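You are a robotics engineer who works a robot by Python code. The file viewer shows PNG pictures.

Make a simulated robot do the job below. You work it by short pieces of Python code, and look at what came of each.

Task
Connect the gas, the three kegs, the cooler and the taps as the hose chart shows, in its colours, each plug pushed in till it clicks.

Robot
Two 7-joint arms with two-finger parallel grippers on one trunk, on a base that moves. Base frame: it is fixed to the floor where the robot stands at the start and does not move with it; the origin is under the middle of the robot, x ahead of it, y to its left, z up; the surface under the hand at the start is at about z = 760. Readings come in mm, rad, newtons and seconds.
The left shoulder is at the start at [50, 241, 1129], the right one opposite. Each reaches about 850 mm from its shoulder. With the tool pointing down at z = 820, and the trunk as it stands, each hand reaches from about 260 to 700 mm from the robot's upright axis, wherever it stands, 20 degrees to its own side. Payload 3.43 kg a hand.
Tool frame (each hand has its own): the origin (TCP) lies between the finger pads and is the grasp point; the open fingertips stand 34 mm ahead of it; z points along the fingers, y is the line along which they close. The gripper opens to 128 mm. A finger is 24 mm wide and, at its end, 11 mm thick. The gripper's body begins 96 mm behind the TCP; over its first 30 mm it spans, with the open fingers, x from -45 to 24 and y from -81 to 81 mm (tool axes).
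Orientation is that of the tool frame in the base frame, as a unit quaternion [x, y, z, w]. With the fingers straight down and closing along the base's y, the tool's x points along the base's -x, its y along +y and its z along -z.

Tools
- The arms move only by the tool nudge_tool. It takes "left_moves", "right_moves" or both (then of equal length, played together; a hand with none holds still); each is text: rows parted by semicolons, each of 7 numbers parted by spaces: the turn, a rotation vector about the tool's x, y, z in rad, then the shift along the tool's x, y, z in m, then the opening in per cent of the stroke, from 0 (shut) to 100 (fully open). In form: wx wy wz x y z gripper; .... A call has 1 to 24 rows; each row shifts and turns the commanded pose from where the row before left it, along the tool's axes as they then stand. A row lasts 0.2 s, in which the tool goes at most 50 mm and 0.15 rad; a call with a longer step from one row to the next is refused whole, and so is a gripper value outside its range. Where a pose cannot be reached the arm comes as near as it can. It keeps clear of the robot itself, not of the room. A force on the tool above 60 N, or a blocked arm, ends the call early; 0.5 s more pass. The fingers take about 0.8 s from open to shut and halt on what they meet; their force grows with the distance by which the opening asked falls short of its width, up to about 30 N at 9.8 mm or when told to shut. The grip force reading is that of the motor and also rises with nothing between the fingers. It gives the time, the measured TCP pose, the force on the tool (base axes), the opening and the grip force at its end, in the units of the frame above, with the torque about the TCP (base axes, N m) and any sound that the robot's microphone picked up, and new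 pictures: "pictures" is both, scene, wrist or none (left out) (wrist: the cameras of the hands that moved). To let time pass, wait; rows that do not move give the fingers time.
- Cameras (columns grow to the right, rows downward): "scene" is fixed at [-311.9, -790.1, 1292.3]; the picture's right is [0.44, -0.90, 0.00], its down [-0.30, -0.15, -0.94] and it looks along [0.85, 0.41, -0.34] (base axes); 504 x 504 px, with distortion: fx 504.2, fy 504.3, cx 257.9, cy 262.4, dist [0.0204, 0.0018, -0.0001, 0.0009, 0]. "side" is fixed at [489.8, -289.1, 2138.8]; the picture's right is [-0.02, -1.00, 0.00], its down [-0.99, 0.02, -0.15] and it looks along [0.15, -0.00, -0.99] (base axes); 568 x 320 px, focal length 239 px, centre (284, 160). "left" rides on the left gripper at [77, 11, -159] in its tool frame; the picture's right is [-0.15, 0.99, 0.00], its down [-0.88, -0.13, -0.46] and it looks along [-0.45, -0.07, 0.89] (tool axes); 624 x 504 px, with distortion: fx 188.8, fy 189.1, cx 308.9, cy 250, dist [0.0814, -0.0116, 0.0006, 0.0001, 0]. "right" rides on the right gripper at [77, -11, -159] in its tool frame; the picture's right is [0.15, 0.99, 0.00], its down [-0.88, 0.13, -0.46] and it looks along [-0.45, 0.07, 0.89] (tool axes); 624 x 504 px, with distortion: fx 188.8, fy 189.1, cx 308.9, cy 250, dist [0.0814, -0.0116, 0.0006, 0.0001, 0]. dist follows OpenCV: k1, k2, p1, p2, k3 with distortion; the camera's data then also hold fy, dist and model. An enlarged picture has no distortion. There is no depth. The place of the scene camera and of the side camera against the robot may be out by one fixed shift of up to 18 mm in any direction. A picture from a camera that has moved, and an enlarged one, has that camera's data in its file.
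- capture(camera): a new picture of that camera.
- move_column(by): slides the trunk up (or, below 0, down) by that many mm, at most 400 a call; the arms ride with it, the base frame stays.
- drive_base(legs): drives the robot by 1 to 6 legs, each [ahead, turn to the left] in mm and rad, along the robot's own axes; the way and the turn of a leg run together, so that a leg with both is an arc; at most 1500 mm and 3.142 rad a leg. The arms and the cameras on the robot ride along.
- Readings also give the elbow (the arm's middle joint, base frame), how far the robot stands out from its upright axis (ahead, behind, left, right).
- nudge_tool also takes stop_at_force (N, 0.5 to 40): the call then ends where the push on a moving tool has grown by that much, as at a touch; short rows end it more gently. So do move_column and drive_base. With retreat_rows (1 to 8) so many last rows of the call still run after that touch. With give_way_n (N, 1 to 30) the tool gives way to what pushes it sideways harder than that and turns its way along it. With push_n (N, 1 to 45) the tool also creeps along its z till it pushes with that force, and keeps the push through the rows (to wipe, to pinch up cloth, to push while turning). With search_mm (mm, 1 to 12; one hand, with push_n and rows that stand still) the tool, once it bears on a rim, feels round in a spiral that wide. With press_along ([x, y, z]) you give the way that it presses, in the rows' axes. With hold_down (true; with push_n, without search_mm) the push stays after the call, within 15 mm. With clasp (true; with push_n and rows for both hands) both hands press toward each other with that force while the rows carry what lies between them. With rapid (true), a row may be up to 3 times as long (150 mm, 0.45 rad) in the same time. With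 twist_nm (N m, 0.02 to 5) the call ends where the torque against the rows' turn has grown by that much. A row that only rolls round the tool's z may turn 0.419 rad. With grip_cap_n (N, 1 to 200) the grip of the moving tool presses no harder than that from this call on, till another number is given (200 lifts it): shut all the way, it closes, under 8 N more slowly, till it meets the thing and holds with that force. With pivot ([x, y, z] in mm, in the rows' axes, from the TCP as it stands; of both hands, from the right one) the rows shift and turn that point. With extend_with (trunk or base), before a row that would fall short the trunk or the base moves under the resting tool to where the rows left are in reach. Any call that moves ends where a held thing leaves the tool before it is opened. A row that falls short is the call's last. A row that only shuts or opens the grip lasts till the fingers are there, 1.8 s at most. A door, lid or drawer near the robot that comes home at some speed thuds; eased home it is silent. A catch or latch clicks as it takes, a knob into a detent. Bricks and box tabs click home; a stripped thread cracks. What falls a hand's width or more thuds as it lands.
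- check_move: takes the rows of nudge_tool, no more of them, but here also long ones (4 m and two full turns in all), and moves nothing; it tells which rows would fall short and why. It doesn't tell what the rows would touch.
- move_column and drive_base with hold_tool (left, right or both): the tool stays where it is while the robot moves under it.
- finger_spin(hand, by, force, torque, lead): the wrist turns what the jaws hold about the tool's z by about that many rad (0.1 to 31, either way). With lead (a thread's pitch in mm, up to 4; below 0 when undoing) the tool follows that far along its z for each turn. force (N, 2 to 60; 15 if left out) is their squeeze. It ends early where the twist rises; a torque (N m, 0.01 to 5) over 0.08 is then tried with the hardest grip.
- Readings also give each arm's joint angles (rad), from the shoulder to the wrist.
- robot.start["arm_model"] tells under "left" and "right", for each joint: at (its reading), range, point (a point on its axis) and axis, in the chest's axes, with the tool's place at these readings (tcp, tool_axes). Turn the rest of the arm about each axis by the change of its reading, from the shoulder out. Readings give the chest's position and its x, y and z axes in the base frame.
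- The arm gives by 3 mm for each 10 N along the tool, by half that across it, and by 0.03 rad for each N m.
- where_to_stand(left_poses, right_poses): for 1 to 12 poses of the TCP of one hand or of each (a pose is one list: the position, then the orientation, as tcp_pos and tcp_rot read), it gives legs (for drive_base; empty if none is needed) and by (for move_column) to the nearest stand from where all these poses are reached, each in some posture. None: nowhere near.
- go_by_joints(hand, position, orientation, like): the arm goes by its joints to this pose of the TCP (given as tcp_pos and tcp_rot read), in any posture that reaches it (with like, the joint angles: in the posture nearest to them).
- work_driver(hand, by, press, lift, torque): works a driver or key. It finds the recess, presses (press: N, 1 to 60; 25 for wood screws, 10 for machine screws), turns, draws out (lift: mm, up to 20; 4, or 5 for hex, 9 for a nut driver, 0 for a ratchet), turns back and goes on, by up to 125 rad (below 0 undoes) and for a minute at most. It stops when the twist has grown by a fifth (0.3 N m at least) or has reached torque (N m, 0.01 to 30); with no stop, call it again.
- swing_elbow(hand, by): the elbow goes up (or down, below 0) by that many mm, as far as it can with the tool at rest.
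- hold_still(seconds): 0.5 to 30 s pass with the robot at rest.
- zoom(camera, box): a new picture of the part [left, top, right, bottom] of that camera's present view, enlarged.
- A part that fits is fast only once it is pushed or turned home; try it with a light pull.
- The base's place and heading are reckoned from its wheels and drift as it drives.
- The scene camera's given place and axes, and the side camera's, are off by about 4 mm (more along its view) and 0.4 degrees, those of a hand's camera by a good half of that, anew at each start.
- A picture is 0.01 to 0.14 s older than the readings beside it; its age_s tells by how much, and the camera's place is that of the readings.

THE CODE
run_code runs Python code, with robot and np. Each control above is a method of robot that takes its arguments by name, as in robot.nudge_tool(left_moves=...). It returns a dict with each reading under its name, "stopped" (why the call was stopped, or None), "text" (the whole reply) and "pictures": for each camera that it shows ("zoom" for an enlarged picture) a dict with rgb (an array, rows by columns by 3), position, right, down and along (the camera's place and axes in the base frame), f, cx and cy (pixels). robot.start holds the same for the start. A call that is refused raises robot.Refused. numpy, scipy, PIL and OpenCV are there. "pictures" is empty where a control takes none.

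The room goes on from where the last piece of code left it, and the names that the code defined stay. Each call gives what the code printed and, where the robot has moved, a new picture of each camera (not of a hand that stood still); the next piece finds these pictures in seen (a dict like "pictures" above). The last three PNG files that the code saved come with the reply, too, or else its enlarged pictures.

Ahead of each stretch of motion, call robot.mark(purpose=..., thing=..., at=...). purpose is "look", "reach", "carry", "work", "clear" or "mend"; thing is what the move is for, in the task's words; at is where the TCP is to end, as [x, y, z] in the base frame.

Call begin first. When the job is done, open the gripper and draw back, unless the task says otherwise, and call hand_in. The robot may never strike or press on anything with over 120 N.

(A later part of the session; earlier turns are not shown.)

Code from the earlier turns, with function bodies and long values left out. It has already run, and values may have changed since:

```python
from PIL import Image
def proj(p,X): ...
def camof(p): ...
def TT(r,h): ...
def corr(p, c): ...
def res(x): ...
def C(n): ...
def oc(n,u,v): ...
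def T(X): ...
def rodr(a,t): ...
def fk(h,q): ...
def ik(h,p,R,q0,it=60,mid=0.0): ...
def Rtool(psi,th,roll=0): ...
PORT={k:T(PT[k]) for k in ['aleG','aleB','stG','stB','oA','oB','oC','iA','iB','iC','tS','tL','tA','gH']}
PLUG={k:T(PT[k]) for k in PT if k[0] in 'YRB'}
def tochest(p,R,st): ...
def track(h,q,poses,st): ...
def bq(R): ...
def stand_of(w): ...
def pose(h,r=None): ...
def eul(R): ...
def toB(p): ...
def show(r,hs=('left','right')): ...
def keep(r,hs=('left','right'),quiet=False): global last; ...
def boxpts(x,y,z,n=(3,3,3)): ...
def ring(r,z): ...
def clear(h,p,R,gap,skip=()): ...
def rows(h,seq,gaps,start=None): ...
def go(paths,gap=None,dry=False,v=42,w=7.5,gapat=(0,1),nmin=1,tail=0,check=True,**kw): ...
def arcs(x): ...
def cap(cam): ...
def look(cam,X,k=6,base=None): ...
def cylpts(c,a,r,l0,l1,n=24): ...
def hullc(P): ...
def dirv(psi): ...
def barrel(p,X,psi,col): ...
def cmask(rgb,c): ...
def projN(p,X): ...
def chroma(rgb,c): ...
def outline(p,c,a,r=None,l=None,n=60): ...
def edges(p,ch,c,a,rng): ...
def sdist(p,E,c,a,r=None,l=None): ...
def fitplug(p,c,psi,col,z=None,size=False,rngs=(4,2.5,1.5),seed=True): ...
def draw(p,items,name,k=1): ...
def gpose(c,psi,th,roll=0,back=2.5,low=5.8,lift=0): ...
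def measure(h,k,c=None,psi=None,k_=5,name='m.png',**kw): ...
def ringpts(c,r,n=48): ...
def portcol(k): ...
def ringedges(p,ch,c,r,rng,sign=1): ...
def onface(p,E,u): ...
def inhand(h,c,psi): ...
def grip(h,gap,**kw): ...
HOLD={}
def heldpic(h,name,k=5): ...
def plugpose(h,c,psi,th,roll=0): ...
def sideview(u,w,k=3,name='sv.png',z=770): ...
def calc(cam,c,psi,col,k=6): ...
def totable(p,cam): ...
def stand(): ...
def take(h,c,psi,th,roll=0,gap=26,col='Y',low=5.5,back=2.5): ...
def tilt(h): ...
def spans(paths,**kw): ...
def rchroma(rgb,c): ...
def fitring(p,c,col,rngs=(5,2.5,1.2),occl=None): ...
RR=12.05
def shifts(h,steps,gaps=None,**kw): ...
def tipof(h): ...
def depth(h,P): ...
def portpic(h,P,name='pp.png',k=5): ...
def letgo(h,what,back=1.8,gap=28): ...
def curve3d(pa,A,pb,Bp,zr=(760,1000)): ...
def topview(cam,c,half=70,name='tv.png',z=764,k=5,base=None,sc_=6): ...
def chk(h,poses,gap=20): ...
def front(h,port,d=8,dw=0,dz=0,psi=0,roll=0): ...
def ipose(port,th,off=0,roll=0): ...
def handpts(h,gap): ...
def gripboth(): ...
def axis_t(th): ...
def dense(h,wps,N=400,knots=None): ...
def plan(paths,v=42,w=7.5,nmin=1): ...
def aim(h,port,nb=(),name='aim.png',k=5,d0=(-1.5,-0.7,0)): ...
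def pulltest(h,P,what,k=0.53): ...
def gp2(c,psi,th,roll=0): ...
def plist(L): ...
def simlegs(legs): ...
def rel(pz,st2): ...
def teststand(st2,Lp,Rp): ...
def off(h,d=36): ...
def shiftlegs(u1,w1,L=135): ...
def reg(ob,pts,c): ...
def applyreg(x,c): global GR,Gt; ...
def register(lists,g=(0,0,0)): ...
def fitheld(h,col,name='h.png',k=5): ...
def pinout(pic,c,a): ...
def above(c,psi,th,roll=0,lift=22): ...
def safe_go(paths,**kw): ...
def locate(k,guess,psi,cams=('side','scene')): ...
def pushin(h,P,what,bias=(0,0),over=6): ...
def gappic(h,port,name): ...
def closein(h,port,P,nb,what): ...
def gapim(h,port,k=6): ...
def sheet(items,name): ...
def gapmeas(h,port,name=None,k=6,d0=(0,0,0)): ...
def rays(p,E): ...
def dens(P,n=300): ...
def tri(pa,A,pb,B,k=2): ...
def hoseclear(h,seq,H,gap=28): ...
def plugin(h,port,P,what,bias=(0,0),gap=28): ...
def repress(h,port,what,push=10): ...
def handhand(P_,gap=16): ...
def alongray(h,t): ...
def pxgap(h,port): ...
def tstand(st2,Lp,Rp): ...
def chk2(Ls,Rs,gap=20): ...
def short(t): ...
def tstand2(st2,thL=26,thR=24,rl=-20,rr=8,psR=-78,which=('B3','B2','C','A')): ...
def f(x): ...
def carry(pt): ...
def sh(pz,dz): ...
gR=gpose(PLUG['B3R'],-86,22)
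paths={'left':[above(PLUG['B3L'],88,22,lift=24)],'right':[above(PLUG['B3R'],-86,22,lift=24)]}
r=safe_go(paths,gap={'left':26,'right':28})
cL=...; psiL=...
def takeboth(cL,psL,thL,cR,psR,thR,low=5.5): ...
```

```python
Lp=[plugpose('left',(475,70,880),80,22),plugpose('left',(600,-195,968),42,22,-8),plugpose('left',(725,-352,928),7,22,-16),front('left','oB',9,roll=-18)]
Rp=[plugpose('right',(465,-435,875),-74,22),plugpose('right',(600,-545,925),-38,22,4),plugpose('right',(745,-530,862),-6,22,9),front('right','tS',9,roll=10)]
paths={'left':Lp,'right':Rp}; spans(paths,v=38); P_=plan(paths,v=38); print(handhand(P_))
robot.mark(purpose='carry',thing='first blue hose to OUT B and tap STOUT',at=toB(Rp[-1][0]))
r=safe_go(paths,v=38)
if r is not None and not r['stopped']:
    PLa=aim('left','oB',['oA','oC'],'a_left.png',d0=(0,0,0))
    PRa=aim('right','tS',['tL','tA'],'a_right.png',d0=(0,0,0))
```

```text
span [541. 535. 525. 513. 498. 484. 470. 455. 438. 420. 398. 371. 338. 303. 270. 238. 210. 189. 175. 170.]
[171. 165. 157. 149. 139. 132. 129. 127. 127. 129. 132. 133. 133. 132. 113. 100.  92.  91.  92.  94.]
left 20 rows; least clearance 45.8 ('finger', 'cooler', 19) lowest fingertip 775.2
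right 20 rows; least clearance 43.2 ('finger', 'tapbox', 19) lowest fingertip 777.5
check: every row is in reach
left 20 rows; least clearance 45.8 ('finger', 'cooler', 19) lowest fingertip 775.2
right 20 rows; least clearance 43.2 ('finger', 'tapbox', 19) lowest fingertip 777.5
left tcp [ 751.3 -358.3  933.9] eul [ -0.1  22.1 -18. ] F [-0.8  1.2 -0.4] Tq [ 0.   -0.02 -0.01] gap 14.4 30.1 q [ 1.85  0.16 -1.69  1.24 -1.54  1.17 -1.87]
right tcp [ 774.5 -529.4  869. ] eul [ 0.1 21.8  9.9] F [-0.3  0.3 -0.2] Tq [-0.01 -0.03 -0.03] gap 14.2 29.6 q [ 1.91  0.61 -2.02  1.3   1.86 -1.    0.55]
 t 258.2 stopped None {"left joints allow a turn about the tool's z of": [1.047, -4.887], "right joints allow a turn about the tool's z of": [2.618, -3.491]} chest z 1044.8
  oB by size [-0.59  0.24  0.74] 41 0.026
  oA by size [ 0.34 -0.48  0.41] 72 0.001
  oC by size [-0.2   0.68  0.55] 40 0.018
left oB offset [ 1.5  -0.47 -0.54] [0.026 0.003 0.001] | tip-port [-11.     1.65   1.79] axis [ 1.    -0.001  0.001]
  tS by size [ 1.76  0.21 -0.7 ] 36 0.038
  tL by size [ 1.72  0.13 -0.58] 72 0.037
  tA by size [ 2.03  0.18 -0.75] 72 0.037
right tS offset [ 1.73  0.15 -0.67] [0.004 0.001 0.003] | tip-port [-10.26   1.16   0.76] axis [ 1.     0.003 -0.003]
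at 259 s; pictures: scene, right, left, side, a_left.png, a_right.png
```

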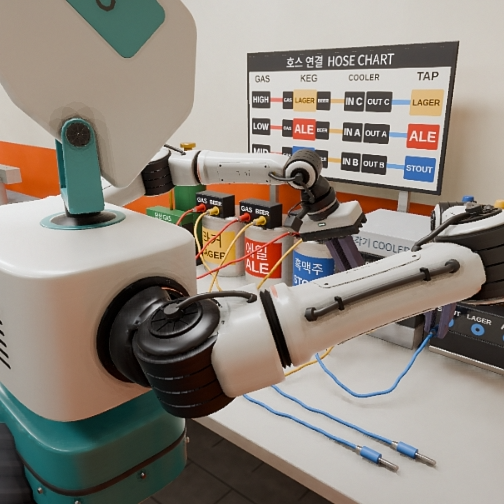

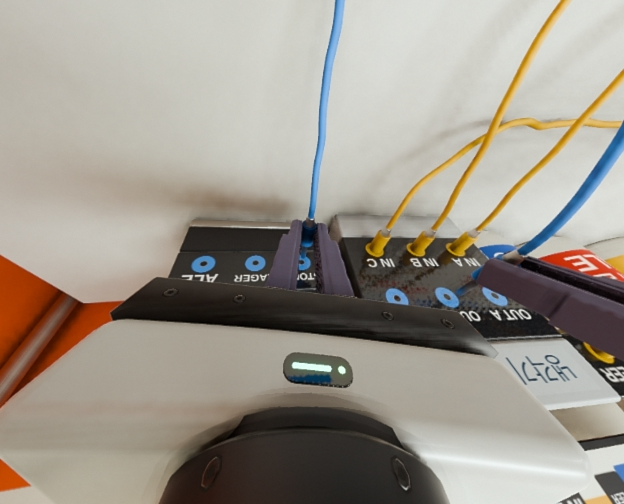

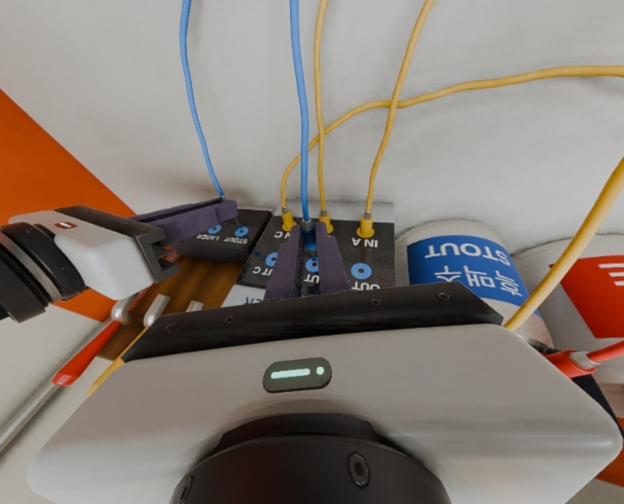

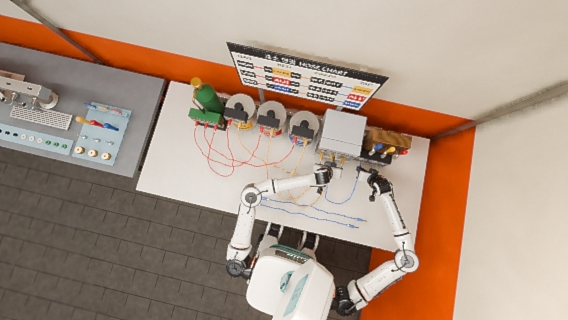

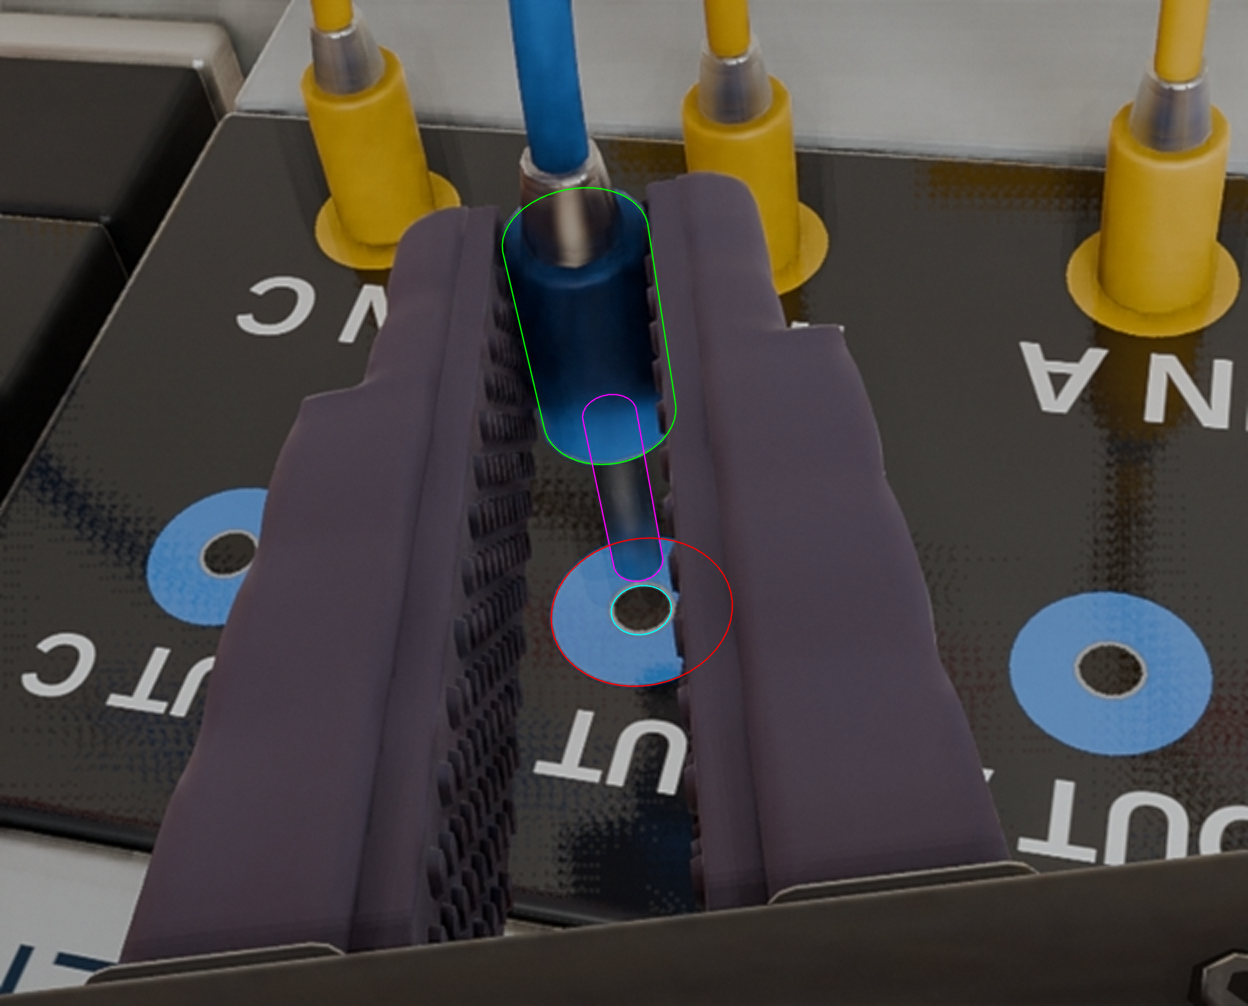

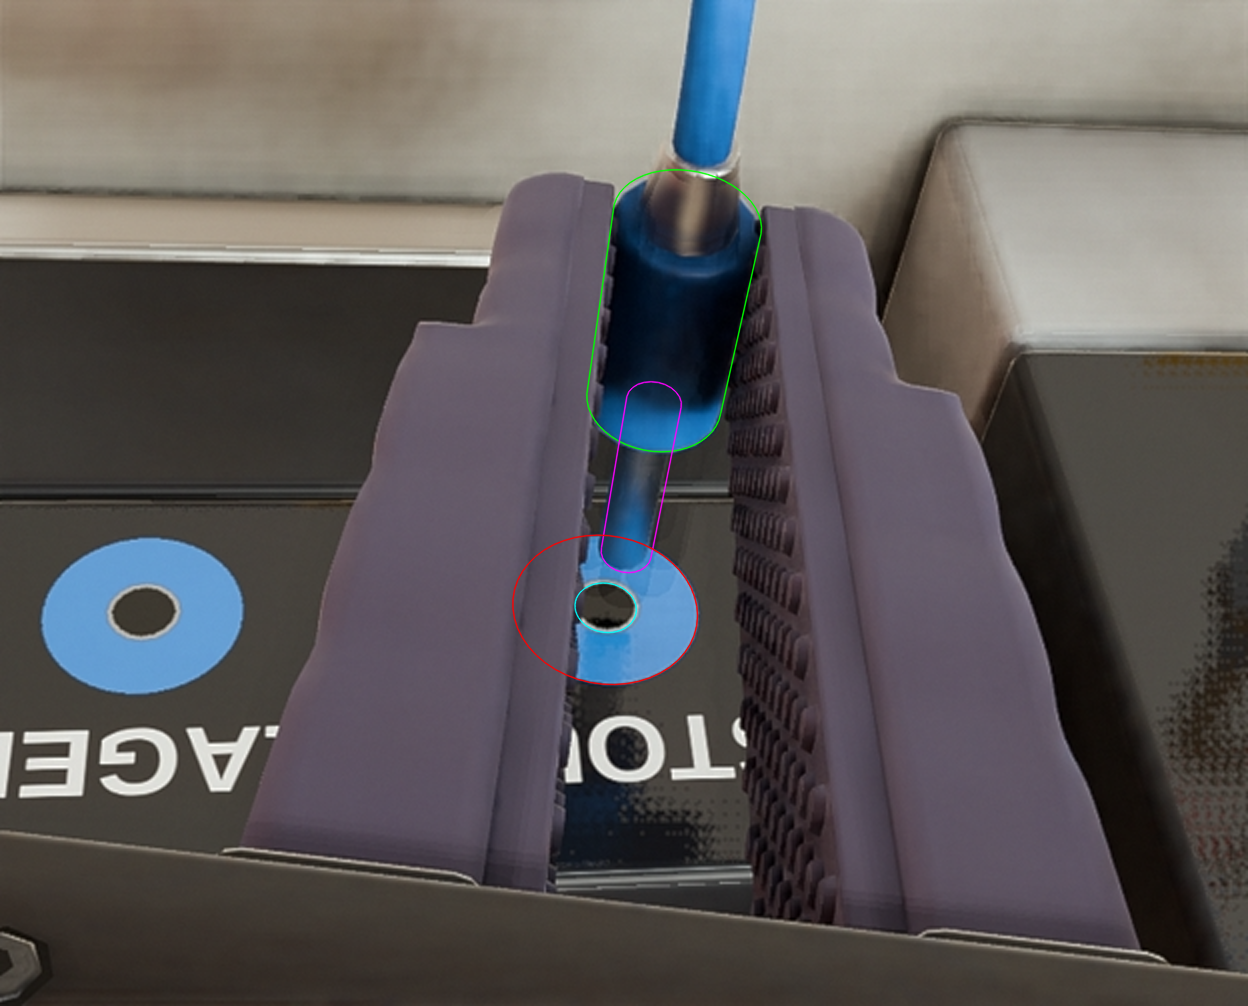

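```python
def xcheck(cam,h,port,P,name,ref=None,z=5):
    ref=ref or port
    pic=look(cam,PORT[port]-[15,0,0],6); cc,rr,E,e=fitring(pic,PORT[ref],portcol(ref)); cc=cc-PORT[ref]+PORT[port]; d=cc-P
    p,R=pose(h); ic,ia=HOLD[h]; c=p+R@ic+d; a=R@ia
    u,v=proj(pic,cc-[18,0,0]).astype(int)
    draw(pic,[(projN(pic,ringpts(cc,RR)),(0,255,255),True),(pinout(pic,c,a),(255,0,255),True)],name,z)
    Image.open(name).crop((z*(u-110),z*(v-85),z*(u+110),z*(v+85))).save(name); print(cam,'ring',(cc-PORT[port]).round(2),round(rr,2))
xcheck('right','left','oB',PLa,'sc.png'); xcheck('scene','right','tS',PRa,'sc2.png',ref='tL'); xcheck('left','right','tS',PRa,'sc3.png')
```

```text
right ring [ 0.   -0.75 -0.5 ] 12.05
scene ring [ 0.   -0.2  -0.02] 12.04
left ring [0.   0.62 0.92] 12.06
at 259 s; pictures: sc.png, sc2.png, sc3.png
```

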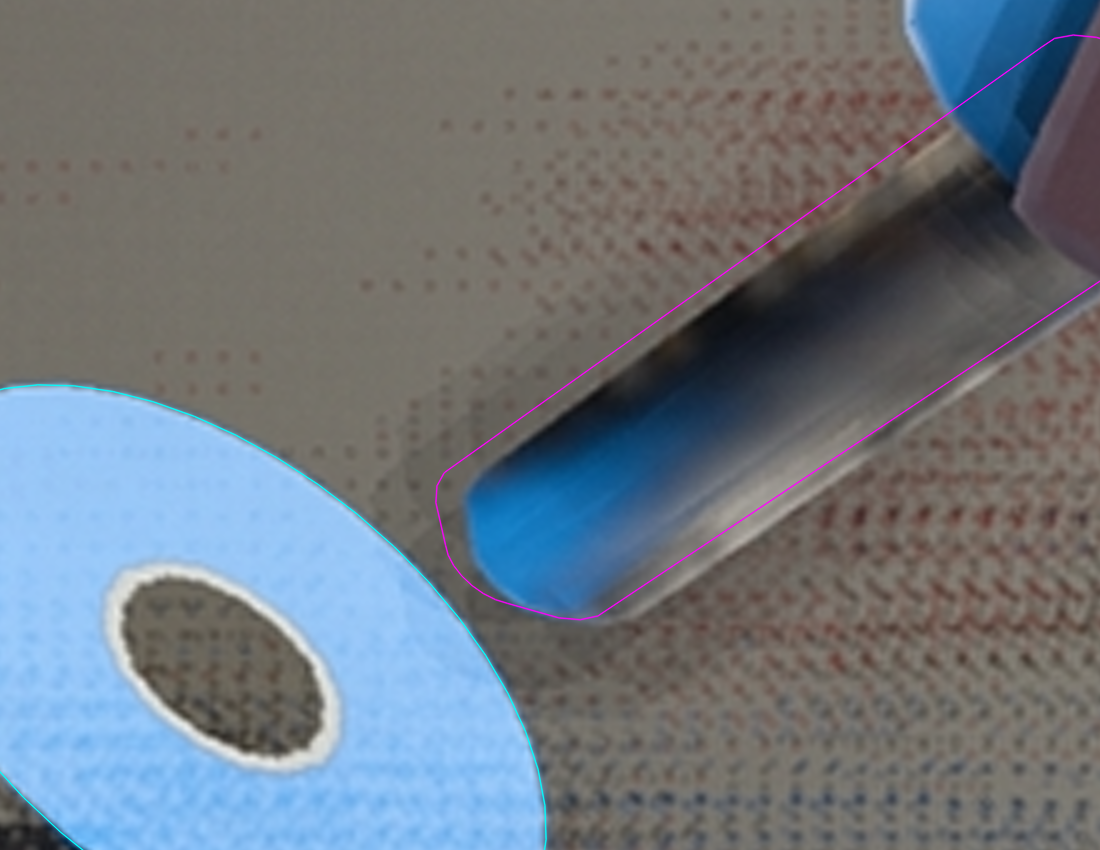

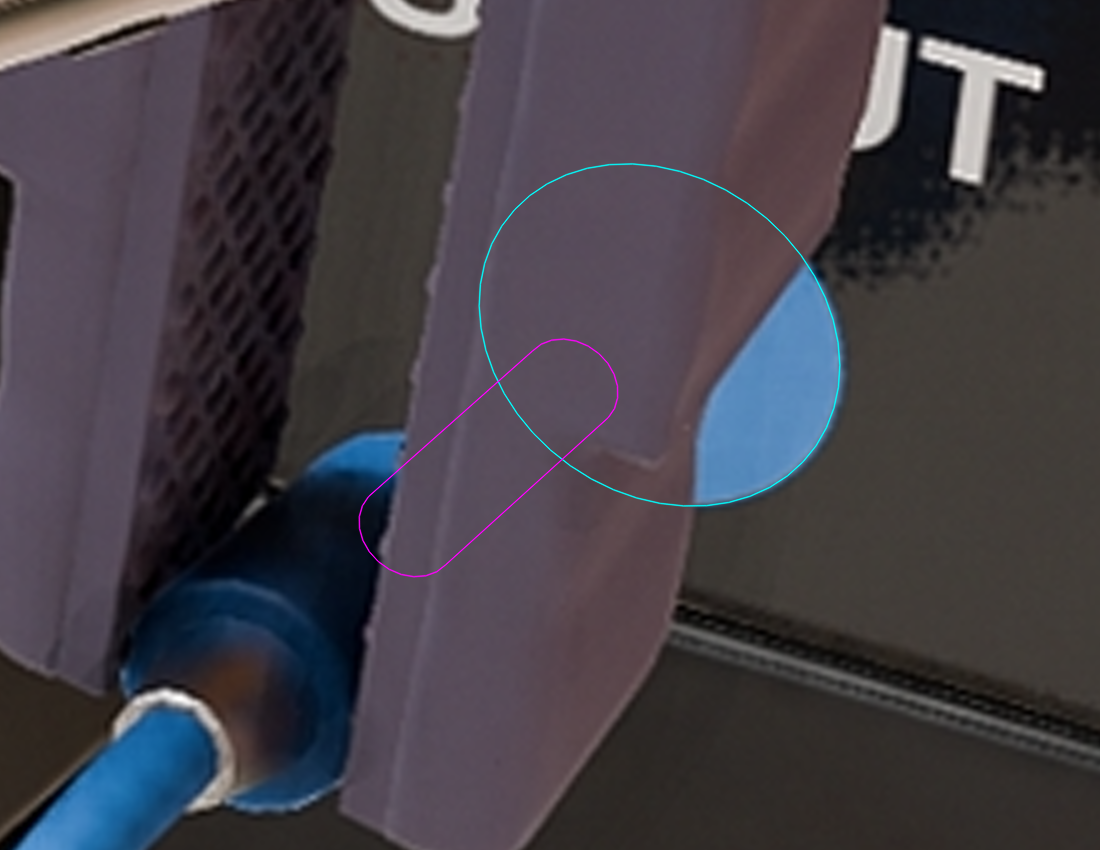

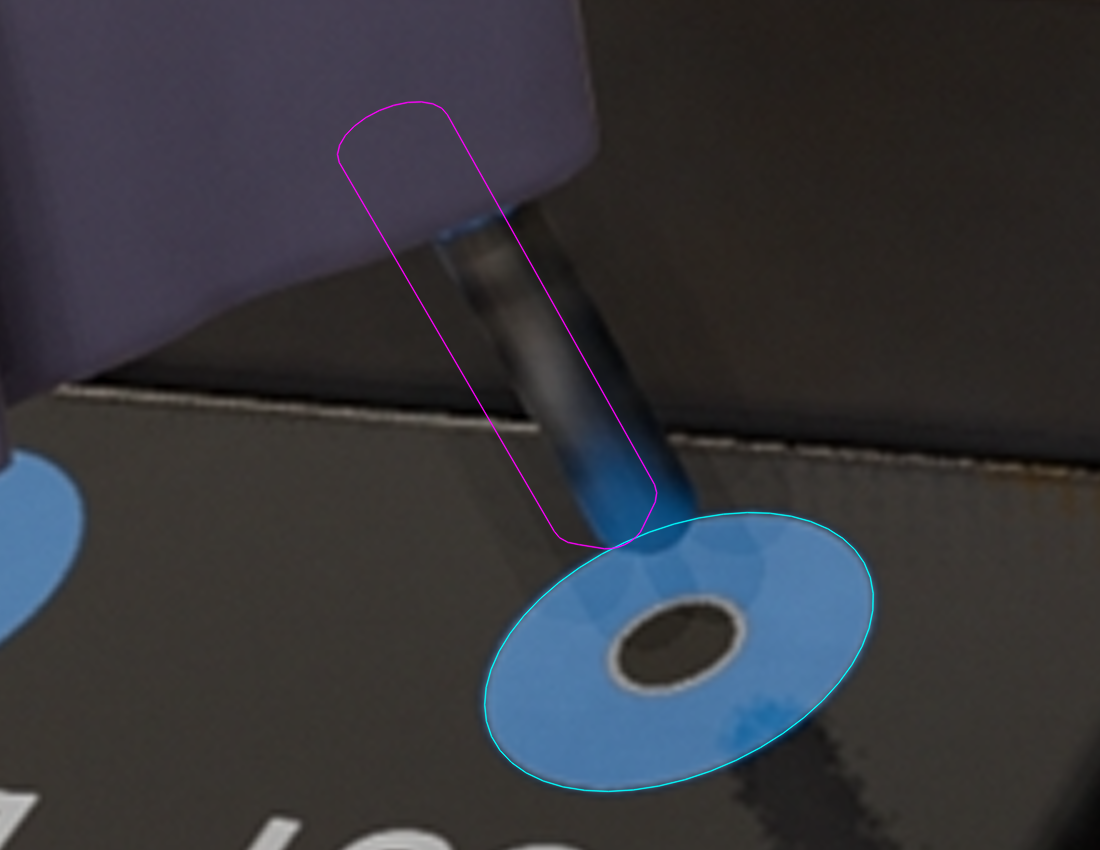

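```python
def raydir(h):
    p,R=pose(h); ic,ia=HOLD[h]; r=p+R@(ic+44*ia)-cap(h)['position']; return r/np.linalg.norm(r)
def solve_t(cam,h,port,dpx,z=5):
    pic=look(cam,PORT[port]-[15,0,0],6); tp=tipof(h); j=(projN(pic,[tp+raydir(h)])-projN(pic,[tp]))[0]*z
    t=j@dpx/(j@j); print(h,'px per mm along ray',j.round(1),'t',round(t,2),'rest px',(np.array(dpx)-t*j).round()); return t
tL_=solve_t('right','left','oB',(30,3)); tR_=solve_t('left','right','tS',(42,8))
```

```text
left px per mm along ray [-29.9  -3.5] t -1.0 rest px [ 0. -0.]
right px per mm along ray [12.3  2.8] t 3.39 rest px [ 0. -1.]
at 259 s; pictures: 1201_zoom.png, 1204_zoom.png
```

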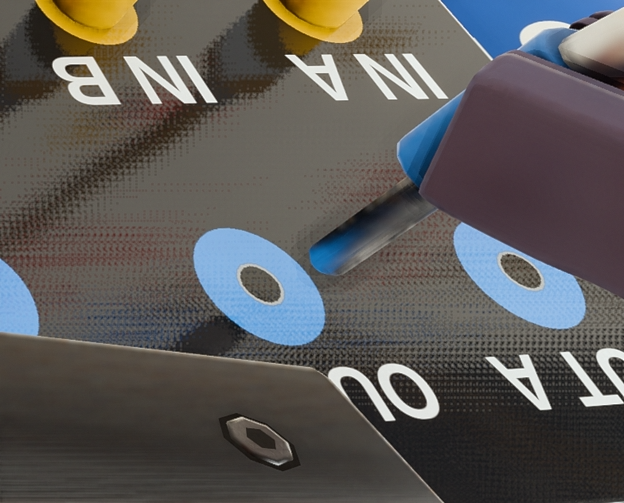

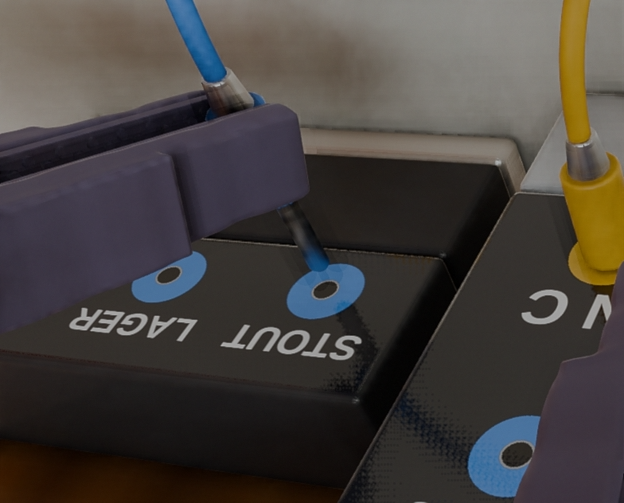

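```python
alongray('left',tL_); alongray('right',tR_); depth('left',PLa); depth('right',PRa)
what='blue hose plug into cooler OUT B'
PLa=closein('left','oB',PLa,['oA','oC'],what)
xcheck('right','left','oB',PLa,'sc.png',ref='oC')
```

```text
hold [-3.64  0.   33.48]
hold [-3.18  0.   36.41]
   tip - port [-11.8   1.9   2.4]
   tip - port [-7.7  1.6 -1.5]
left tcp [ 758.3 -360.1  932.1] eul [ -0.1  21.9 -18. ] F [-0.2  0.3  0. ] Tq [ 0.02 -0.01 -0.02] gap 14.4 29.6 q [ 1.84  0.14 -1.69  1.2  -1.53  1.16 -1.9 ]
 t 259.8 stopped None {"left joints allow a turn about the tool's z of": [1.047, -4.887]} chest z 1044.8
  oB by size [-1.15  0.26  1.08] 39 0.011
  oA by size [-0.14 -0.55  0.56] 72 0.008
  oC by size [-1.06  0.65  0.8 ] 46 0.013
left oB offset [ 0.84 -0.5  -0.32] [ 0.031  0.002 -0.002] | tip-port [-4.17  0.02  0.26] axis [ 1.    -0.001 -0.001]
right ring [ 0.   -0.93 -0.1 ] 11.96
at 260 s; pictures: scene, left, side, a_left.png, sc.png
```

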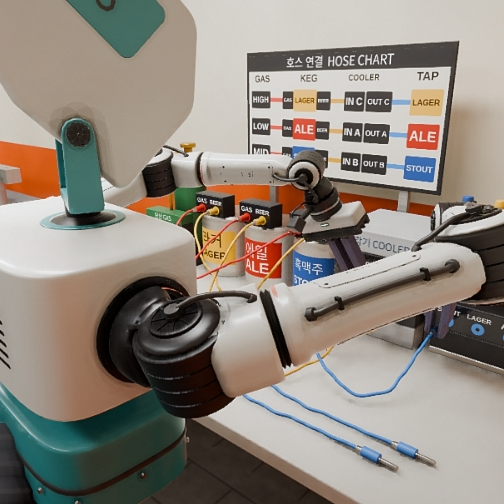

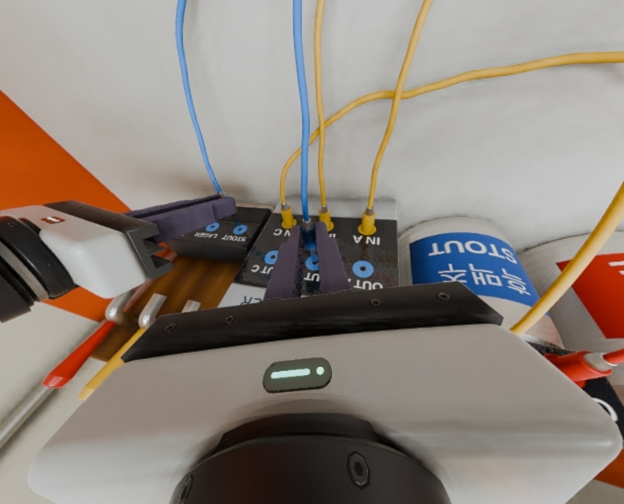

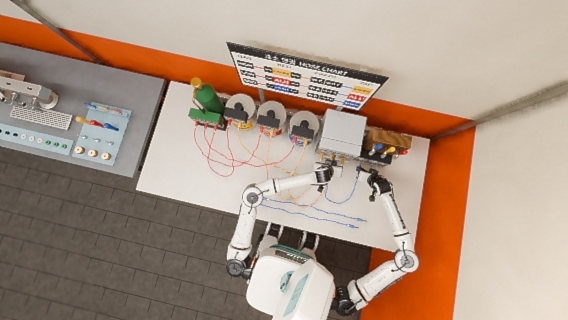

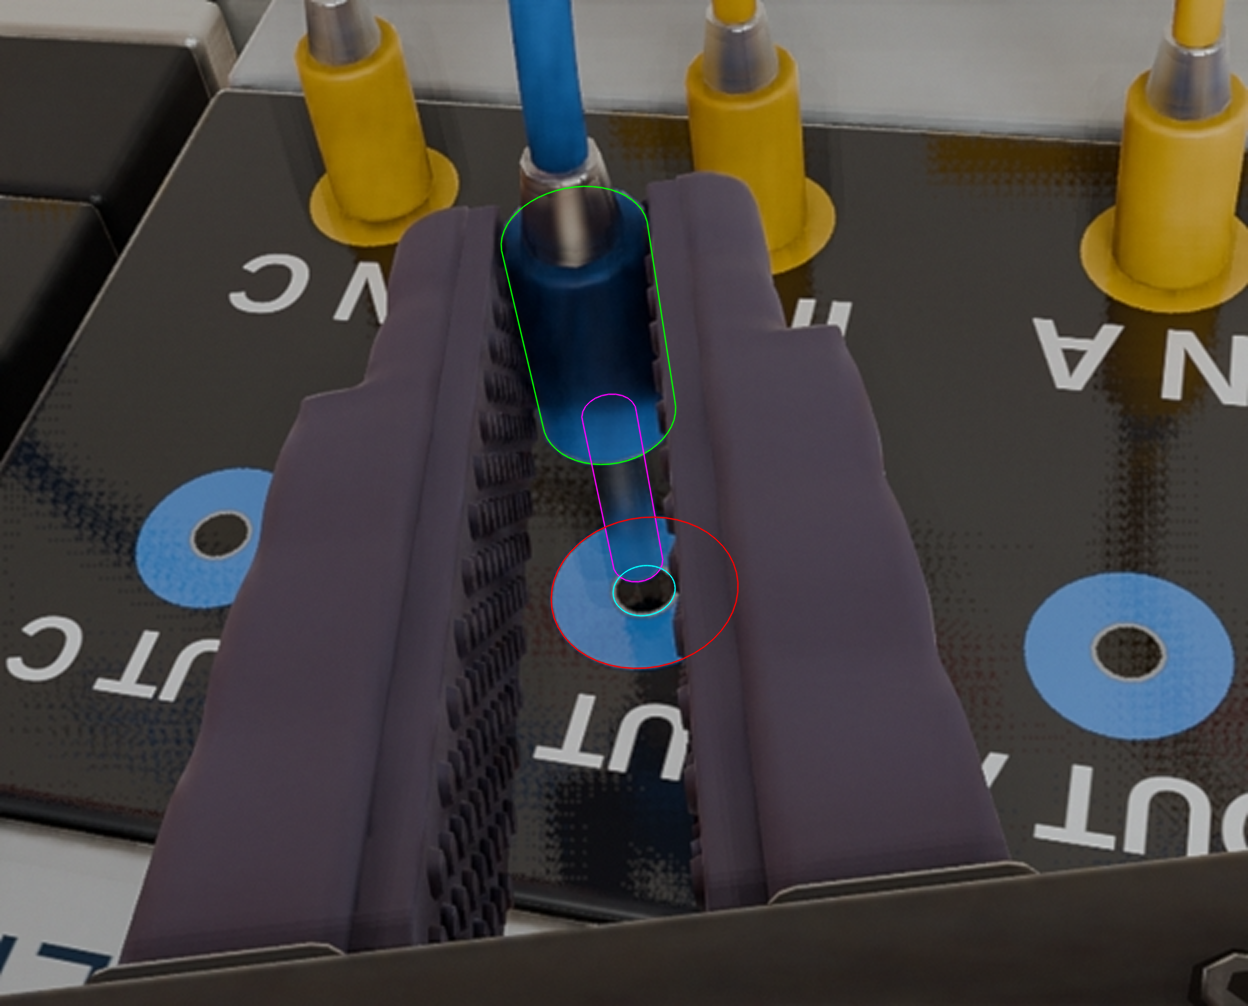

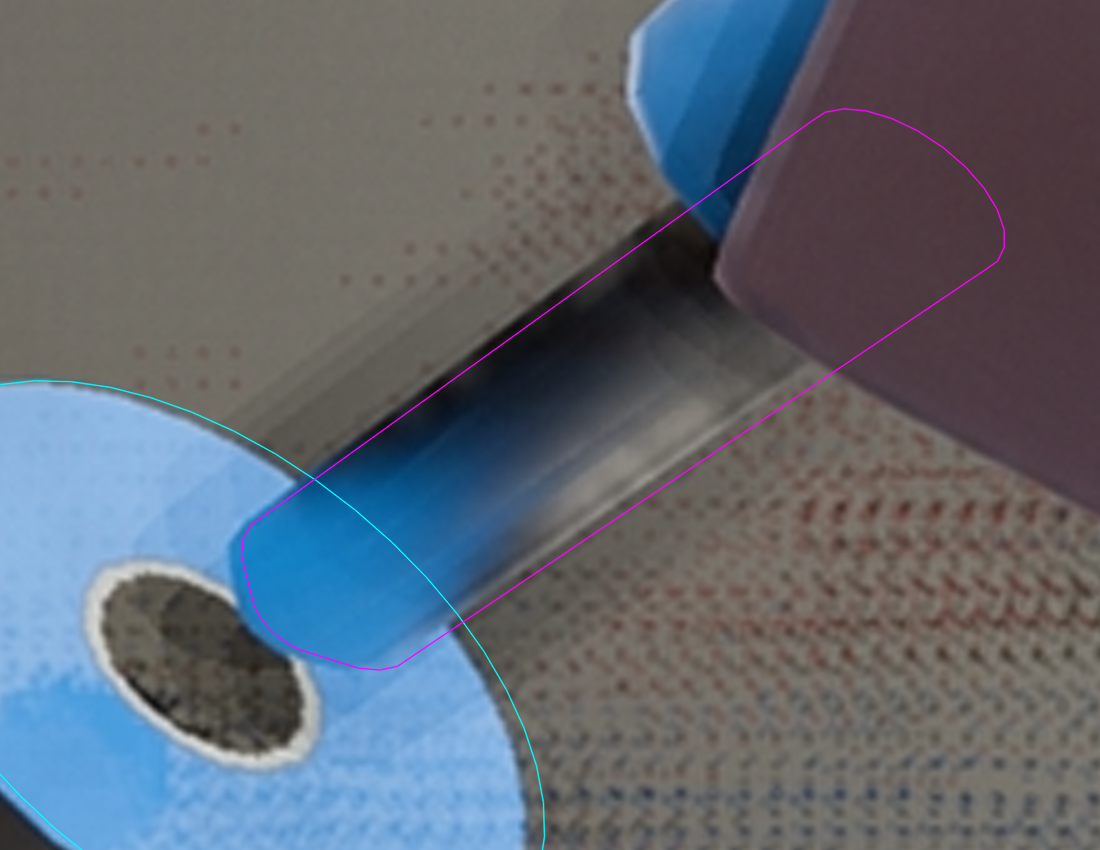

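```python
ok=plugin('left','oB',PLa,what)
if ok:
    what='blue hose plug into tap STOUT'
    PRa=closein('right','tS',PRa,['tL','tA'],what)
    xcheck('left','right','tS',PRa,'sc.png')
```

```text
left tcp [ 771.6 -360.4  930.9] eul [  0.1  21.8 -17.9] F [-1.9  2.1 -0.5] Tq [0.06 0.04 0.09] gap 14.4 30.2 q [ 1.83  0.11 -1.68  1.11 -1.52  1.17 -1.96]
 t 262.1 stopped None {"left joints allow a turn about the tool's z of": [1.047, -4.887]} chest z 1044.8
   tip - port [ 9.1 -0.1 -1.1]
left tcp [ 793.7 -360.1  931.7] eul [  0.2  21.1 -17.5] F [-18.5   6.3   0.9] Tq [0.16 0.43 0.03] gap 14.4 29.9 q [ 1.8   0.05 -1.67  0.94 -1.49  1.19 -2.08]
 t 264.3 stopped None {"left joints allow a turn about the tool's z of": [0.873, -5.061], 'heard': 'snap'} chest z 1045.9
   tip - port [30.8  0.3 -1. ]
left tcp [ 791.1 -360.   932. ] eul [  0.1  22.5 -17.8] F [ 4.   0.  -1.4] Tq [ 0.02 -0.05 -0.01] gap 14.4 29.6 q [ 1.81  0.08 -1.68  1.01 -1.52  1.17 -2.03]
 t 265.2 stopped None {'left_mean force': [3.74, -0.88, -1.71], 'right_mean force': [-0.04, 0.15, -0.57], "left joints allow a turn about the tool's z of": [0.873, -5.061]} chest z 1046.1
   tip - port [29.   0.6  0.7]
pull 3.8 holds
left tcp [ 792.2 -361.2  933.1] eul [  0.1  22.1 -18.2] F [ 0.2  0.  -1. ] Tq [-0.02  0.03 -0.01] gap 28.0 0.1 q [ 1.81  0.08 -1.67  1.   -1.51  1.17 -2.03]
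 t 265.9 stopped None {"left joints allow a turn about the tool's z of": [0.873, -5.061]} chest z 1045.5
right tcp [ 777.1 -529.9  870.7] eul [-0.1 21.8 10. ] F [ 0.5 -0.2 -0.4] Tq [ 0.02 -0.01  0.  ] gap 14.2 30.7 q [ 1.9   0.61 -2.01  1.27  1.87 -1.01  0.53]
 t 266.8 stopped None {"right joints allow a turn about the tool's z of": [2.618, -3.491]} chest z 1045.5
  tS by size [ 1.66  1.33 -1.07] 39 0.035
  tL by size [ 0.43  1.01 -0.29] 72 0.04
  tA by size [ 0.33  1.06 -0.4 ] 72 0.041
right tS offset [ 0.51  1.02 -0.22] [-0.001  0.002 -0.001] | tip-port [-3.92 -0.05 -0.22] axis [ 1.    -0.001 -0.003]
left ring [ 0.   -0.17  0.31] 12.09
at 267 s; pictures: scene, right, left, side, oB.png, a_right.png, sc.png
```

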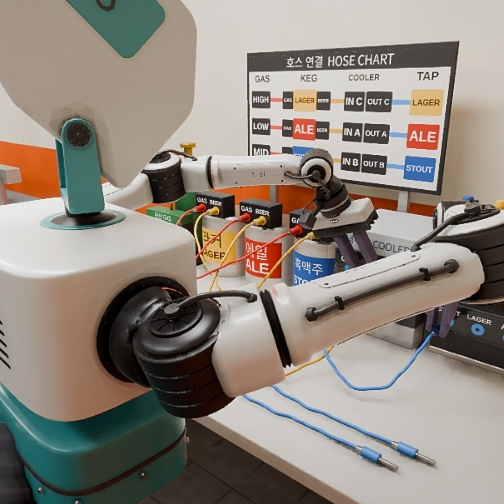

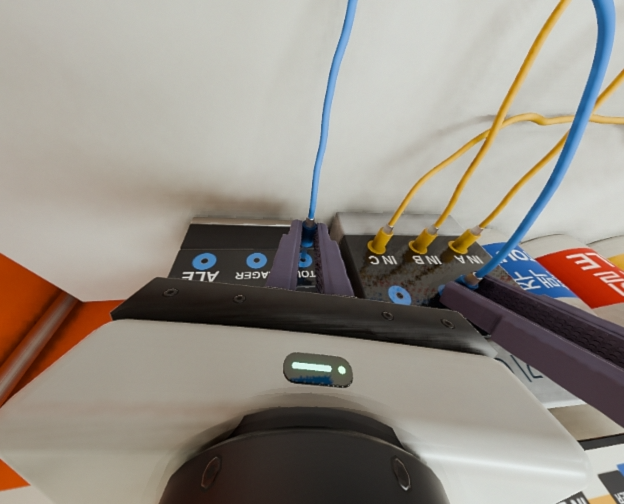

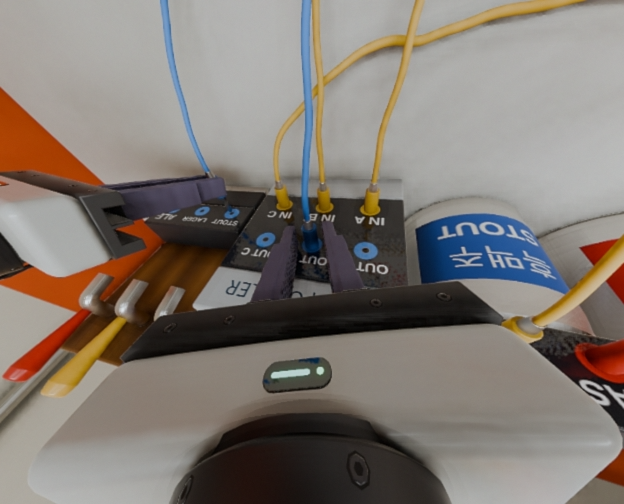

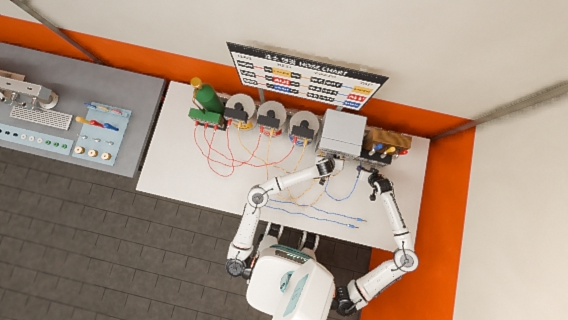

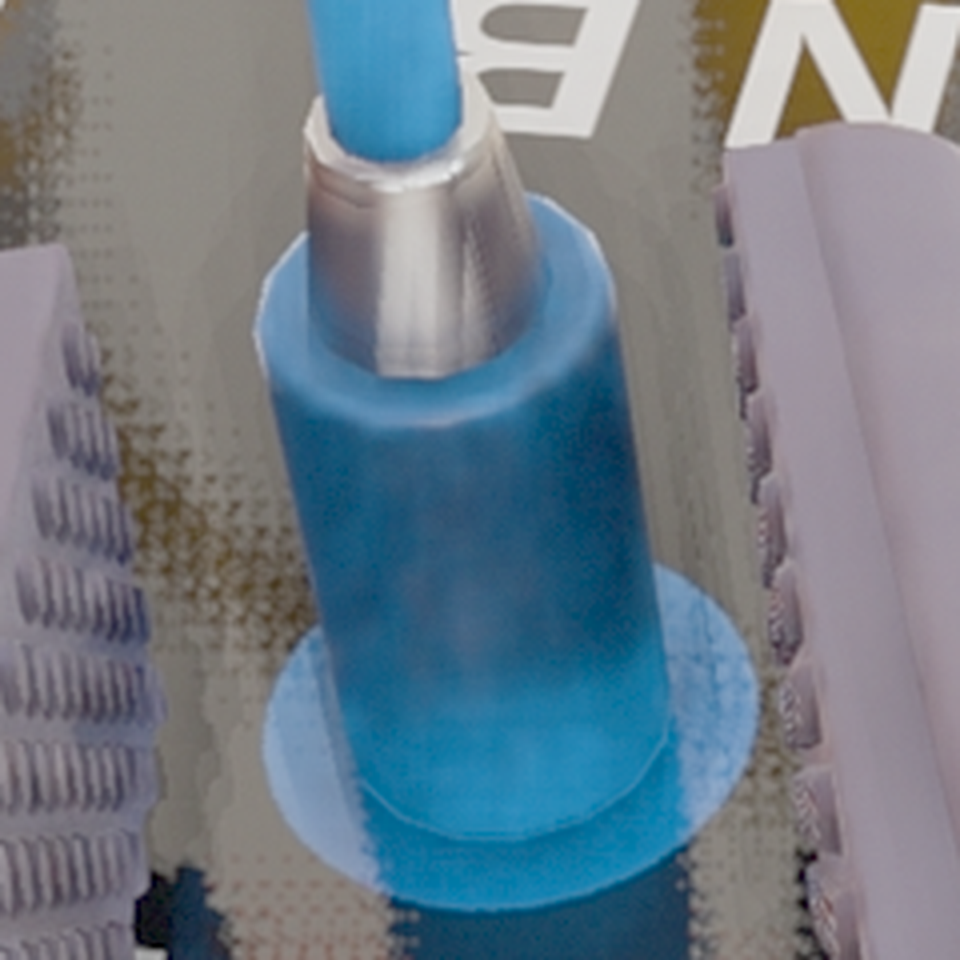

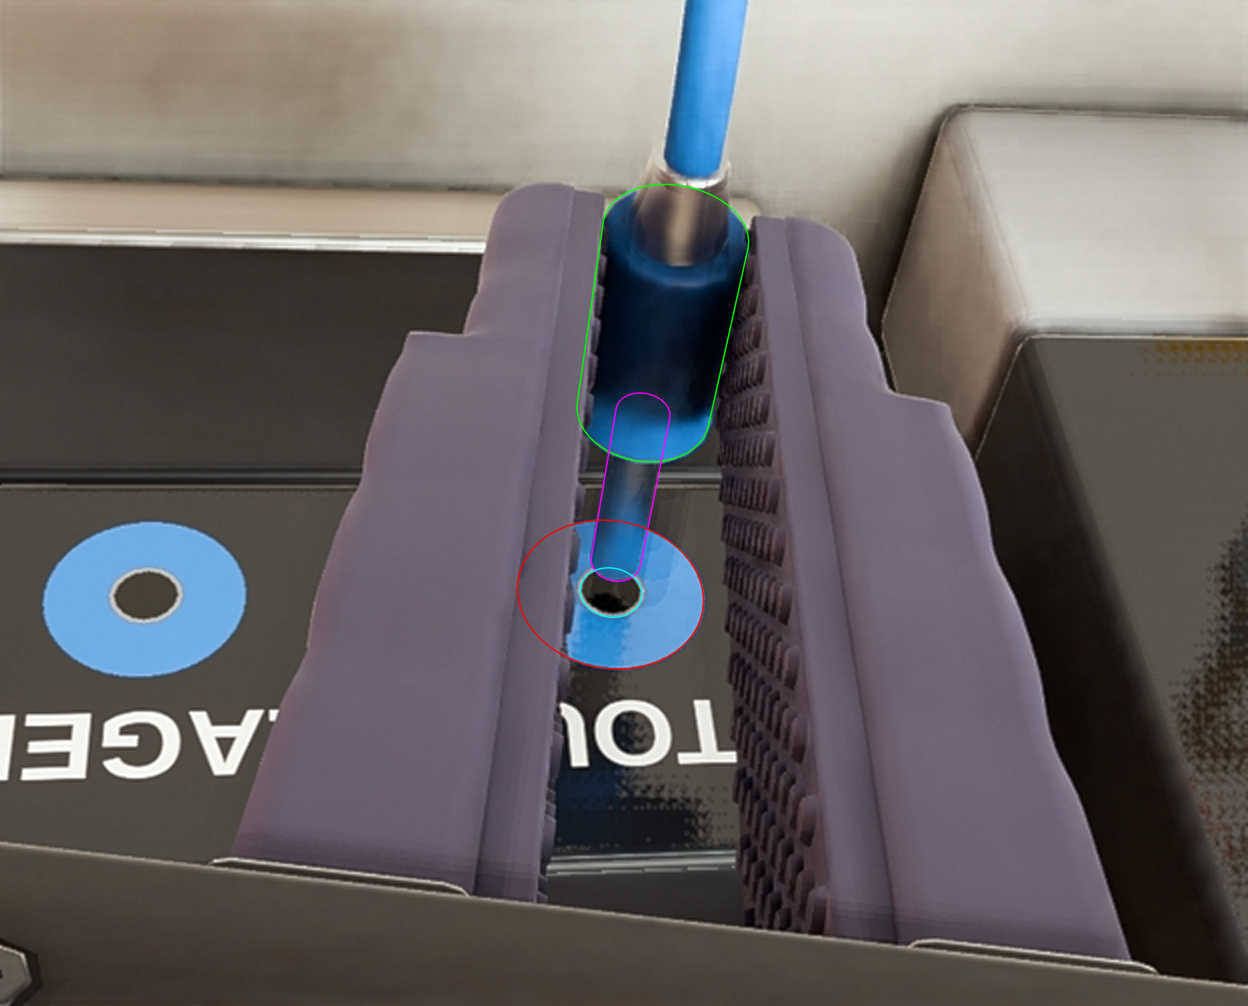

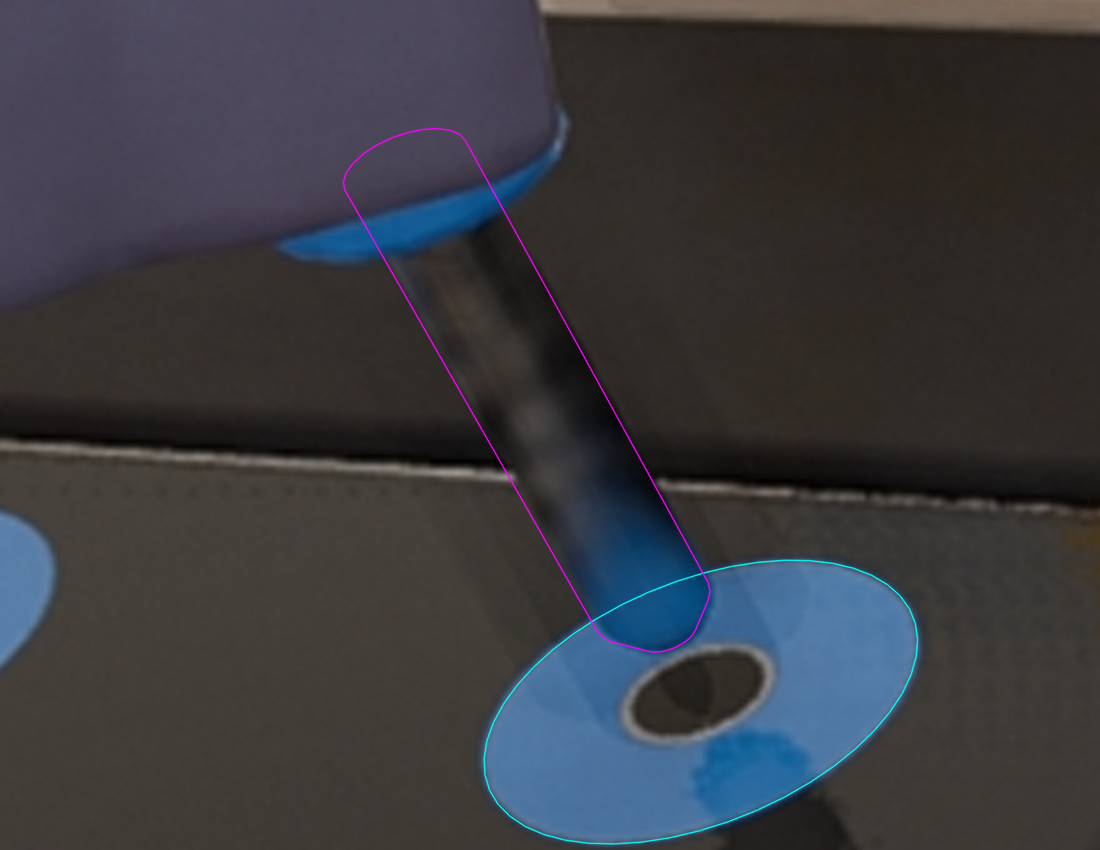

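```python
p,R=pose('right'); cl=clear('right',p+[35,0,0],R,28); print([(round(a,1),b,c) for a,b,c in cl[:4]])
if min(a for a,b,c in cl if c=='faucets')>8:
    ok=plugin('right','tS',PRa,what)
    gapmeas('right','iC'); gapmeas('left','iC'); gapmeas('left','iB'); gapmeas('left','iA')
    sheet([('right','iC'),('right','iB'),('left','iC'),('left','iA')],'s1.png')
```

```text
[(np.float64(5.1), 'finger', 'tapbox'), (np.float64(17.8), 'body', 'faucets'), (np.float64(26.6), 'body', 'cooler'), (np.float64(32.0), 'finger', 'cooler')]
right tcp [ 791.4 -529.9  871.8] eul [-0.1 21.7 10. ] F [-2.5 -0.7  0.4] Tq [-0.    0.05  0.01] gap 14.2 29.9 q [ 1.87  0.56 -1.99  1.17  1.89 -1.03  0.48]
 t 268.4 stopped None {"right joints allow a turn about the tool's z of": [2.618, -3.491]} chest z 1045.5
   tip - port [10.3 -0.   0.8]
right tcp [ 811.6 -530.5  871.1] eul [ 0.1 20.5 10. ] F [-16.6   0.5   2.1] Tq [0.04 0.4  0.11] gap 13.9 30.1 q [ 1.82  0.48 -1.95  0.99  1.93 -1.09  0.38]
 t 270.5 stopped None {"right joints allow a turn about the tool's z of": [2.793, -3.316], 'heard': 'snap'} chest z 1045.8
   tip - port [29.8 -0.2 -1.1]
right tcp [ 812.  -531.   869.9] eul [-0.1 22.4  9.9] F [ 6.6 -0.  -2.1] Tq [ 0.02 -0.05 -0.04] gap 13.9 29.8 q [ 1.85  0.51 -1.99  1.07  1.92 -1.03  0.42]
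 t 271.4 stopped None {'left_mean force': [0.35, 0.08, 0.62], 'right_mean force': [4.79, -1.7, -0.9], "right joints allow a turn about the tool's z of": [2.793, -3.316]} chest z 1045.4
   tip - port [31.3 -1.3 -0.4]
pull 5.1 holds
right tcp [ 810.6 -532.3  870.4] eul [-0.2 21.4 10.1] F [ 0.3 -0.8  0. ] Tq [0.01 0.01 0.01] gap 28.3 0.0 q [ 1.84  0.5  -1.98  1.04  1.94 -1.04  0.41]
 t 272.1 stopped None {"right joints allow a turn about the tool's z of": [2.793, -3.316]} chest z 1045.0
right iC ring [ 0.   -0.45  0.26] 52 0.043 edge at 1.0 darkest 0.6
left iC ring [0.   0.91 0.34] 53 0.039 edge at 1.15 darkest 0.55
left iB ring [0.   0.74 0.48] 53 0.036 edge at 0.55 darkest 0.15
left iA ring [0.   0.47 0.63] 53 0.008 edge at 0.4 darkest 0.0
at 272 s; pictures: scene, right, side, tS.png, s1.png
```

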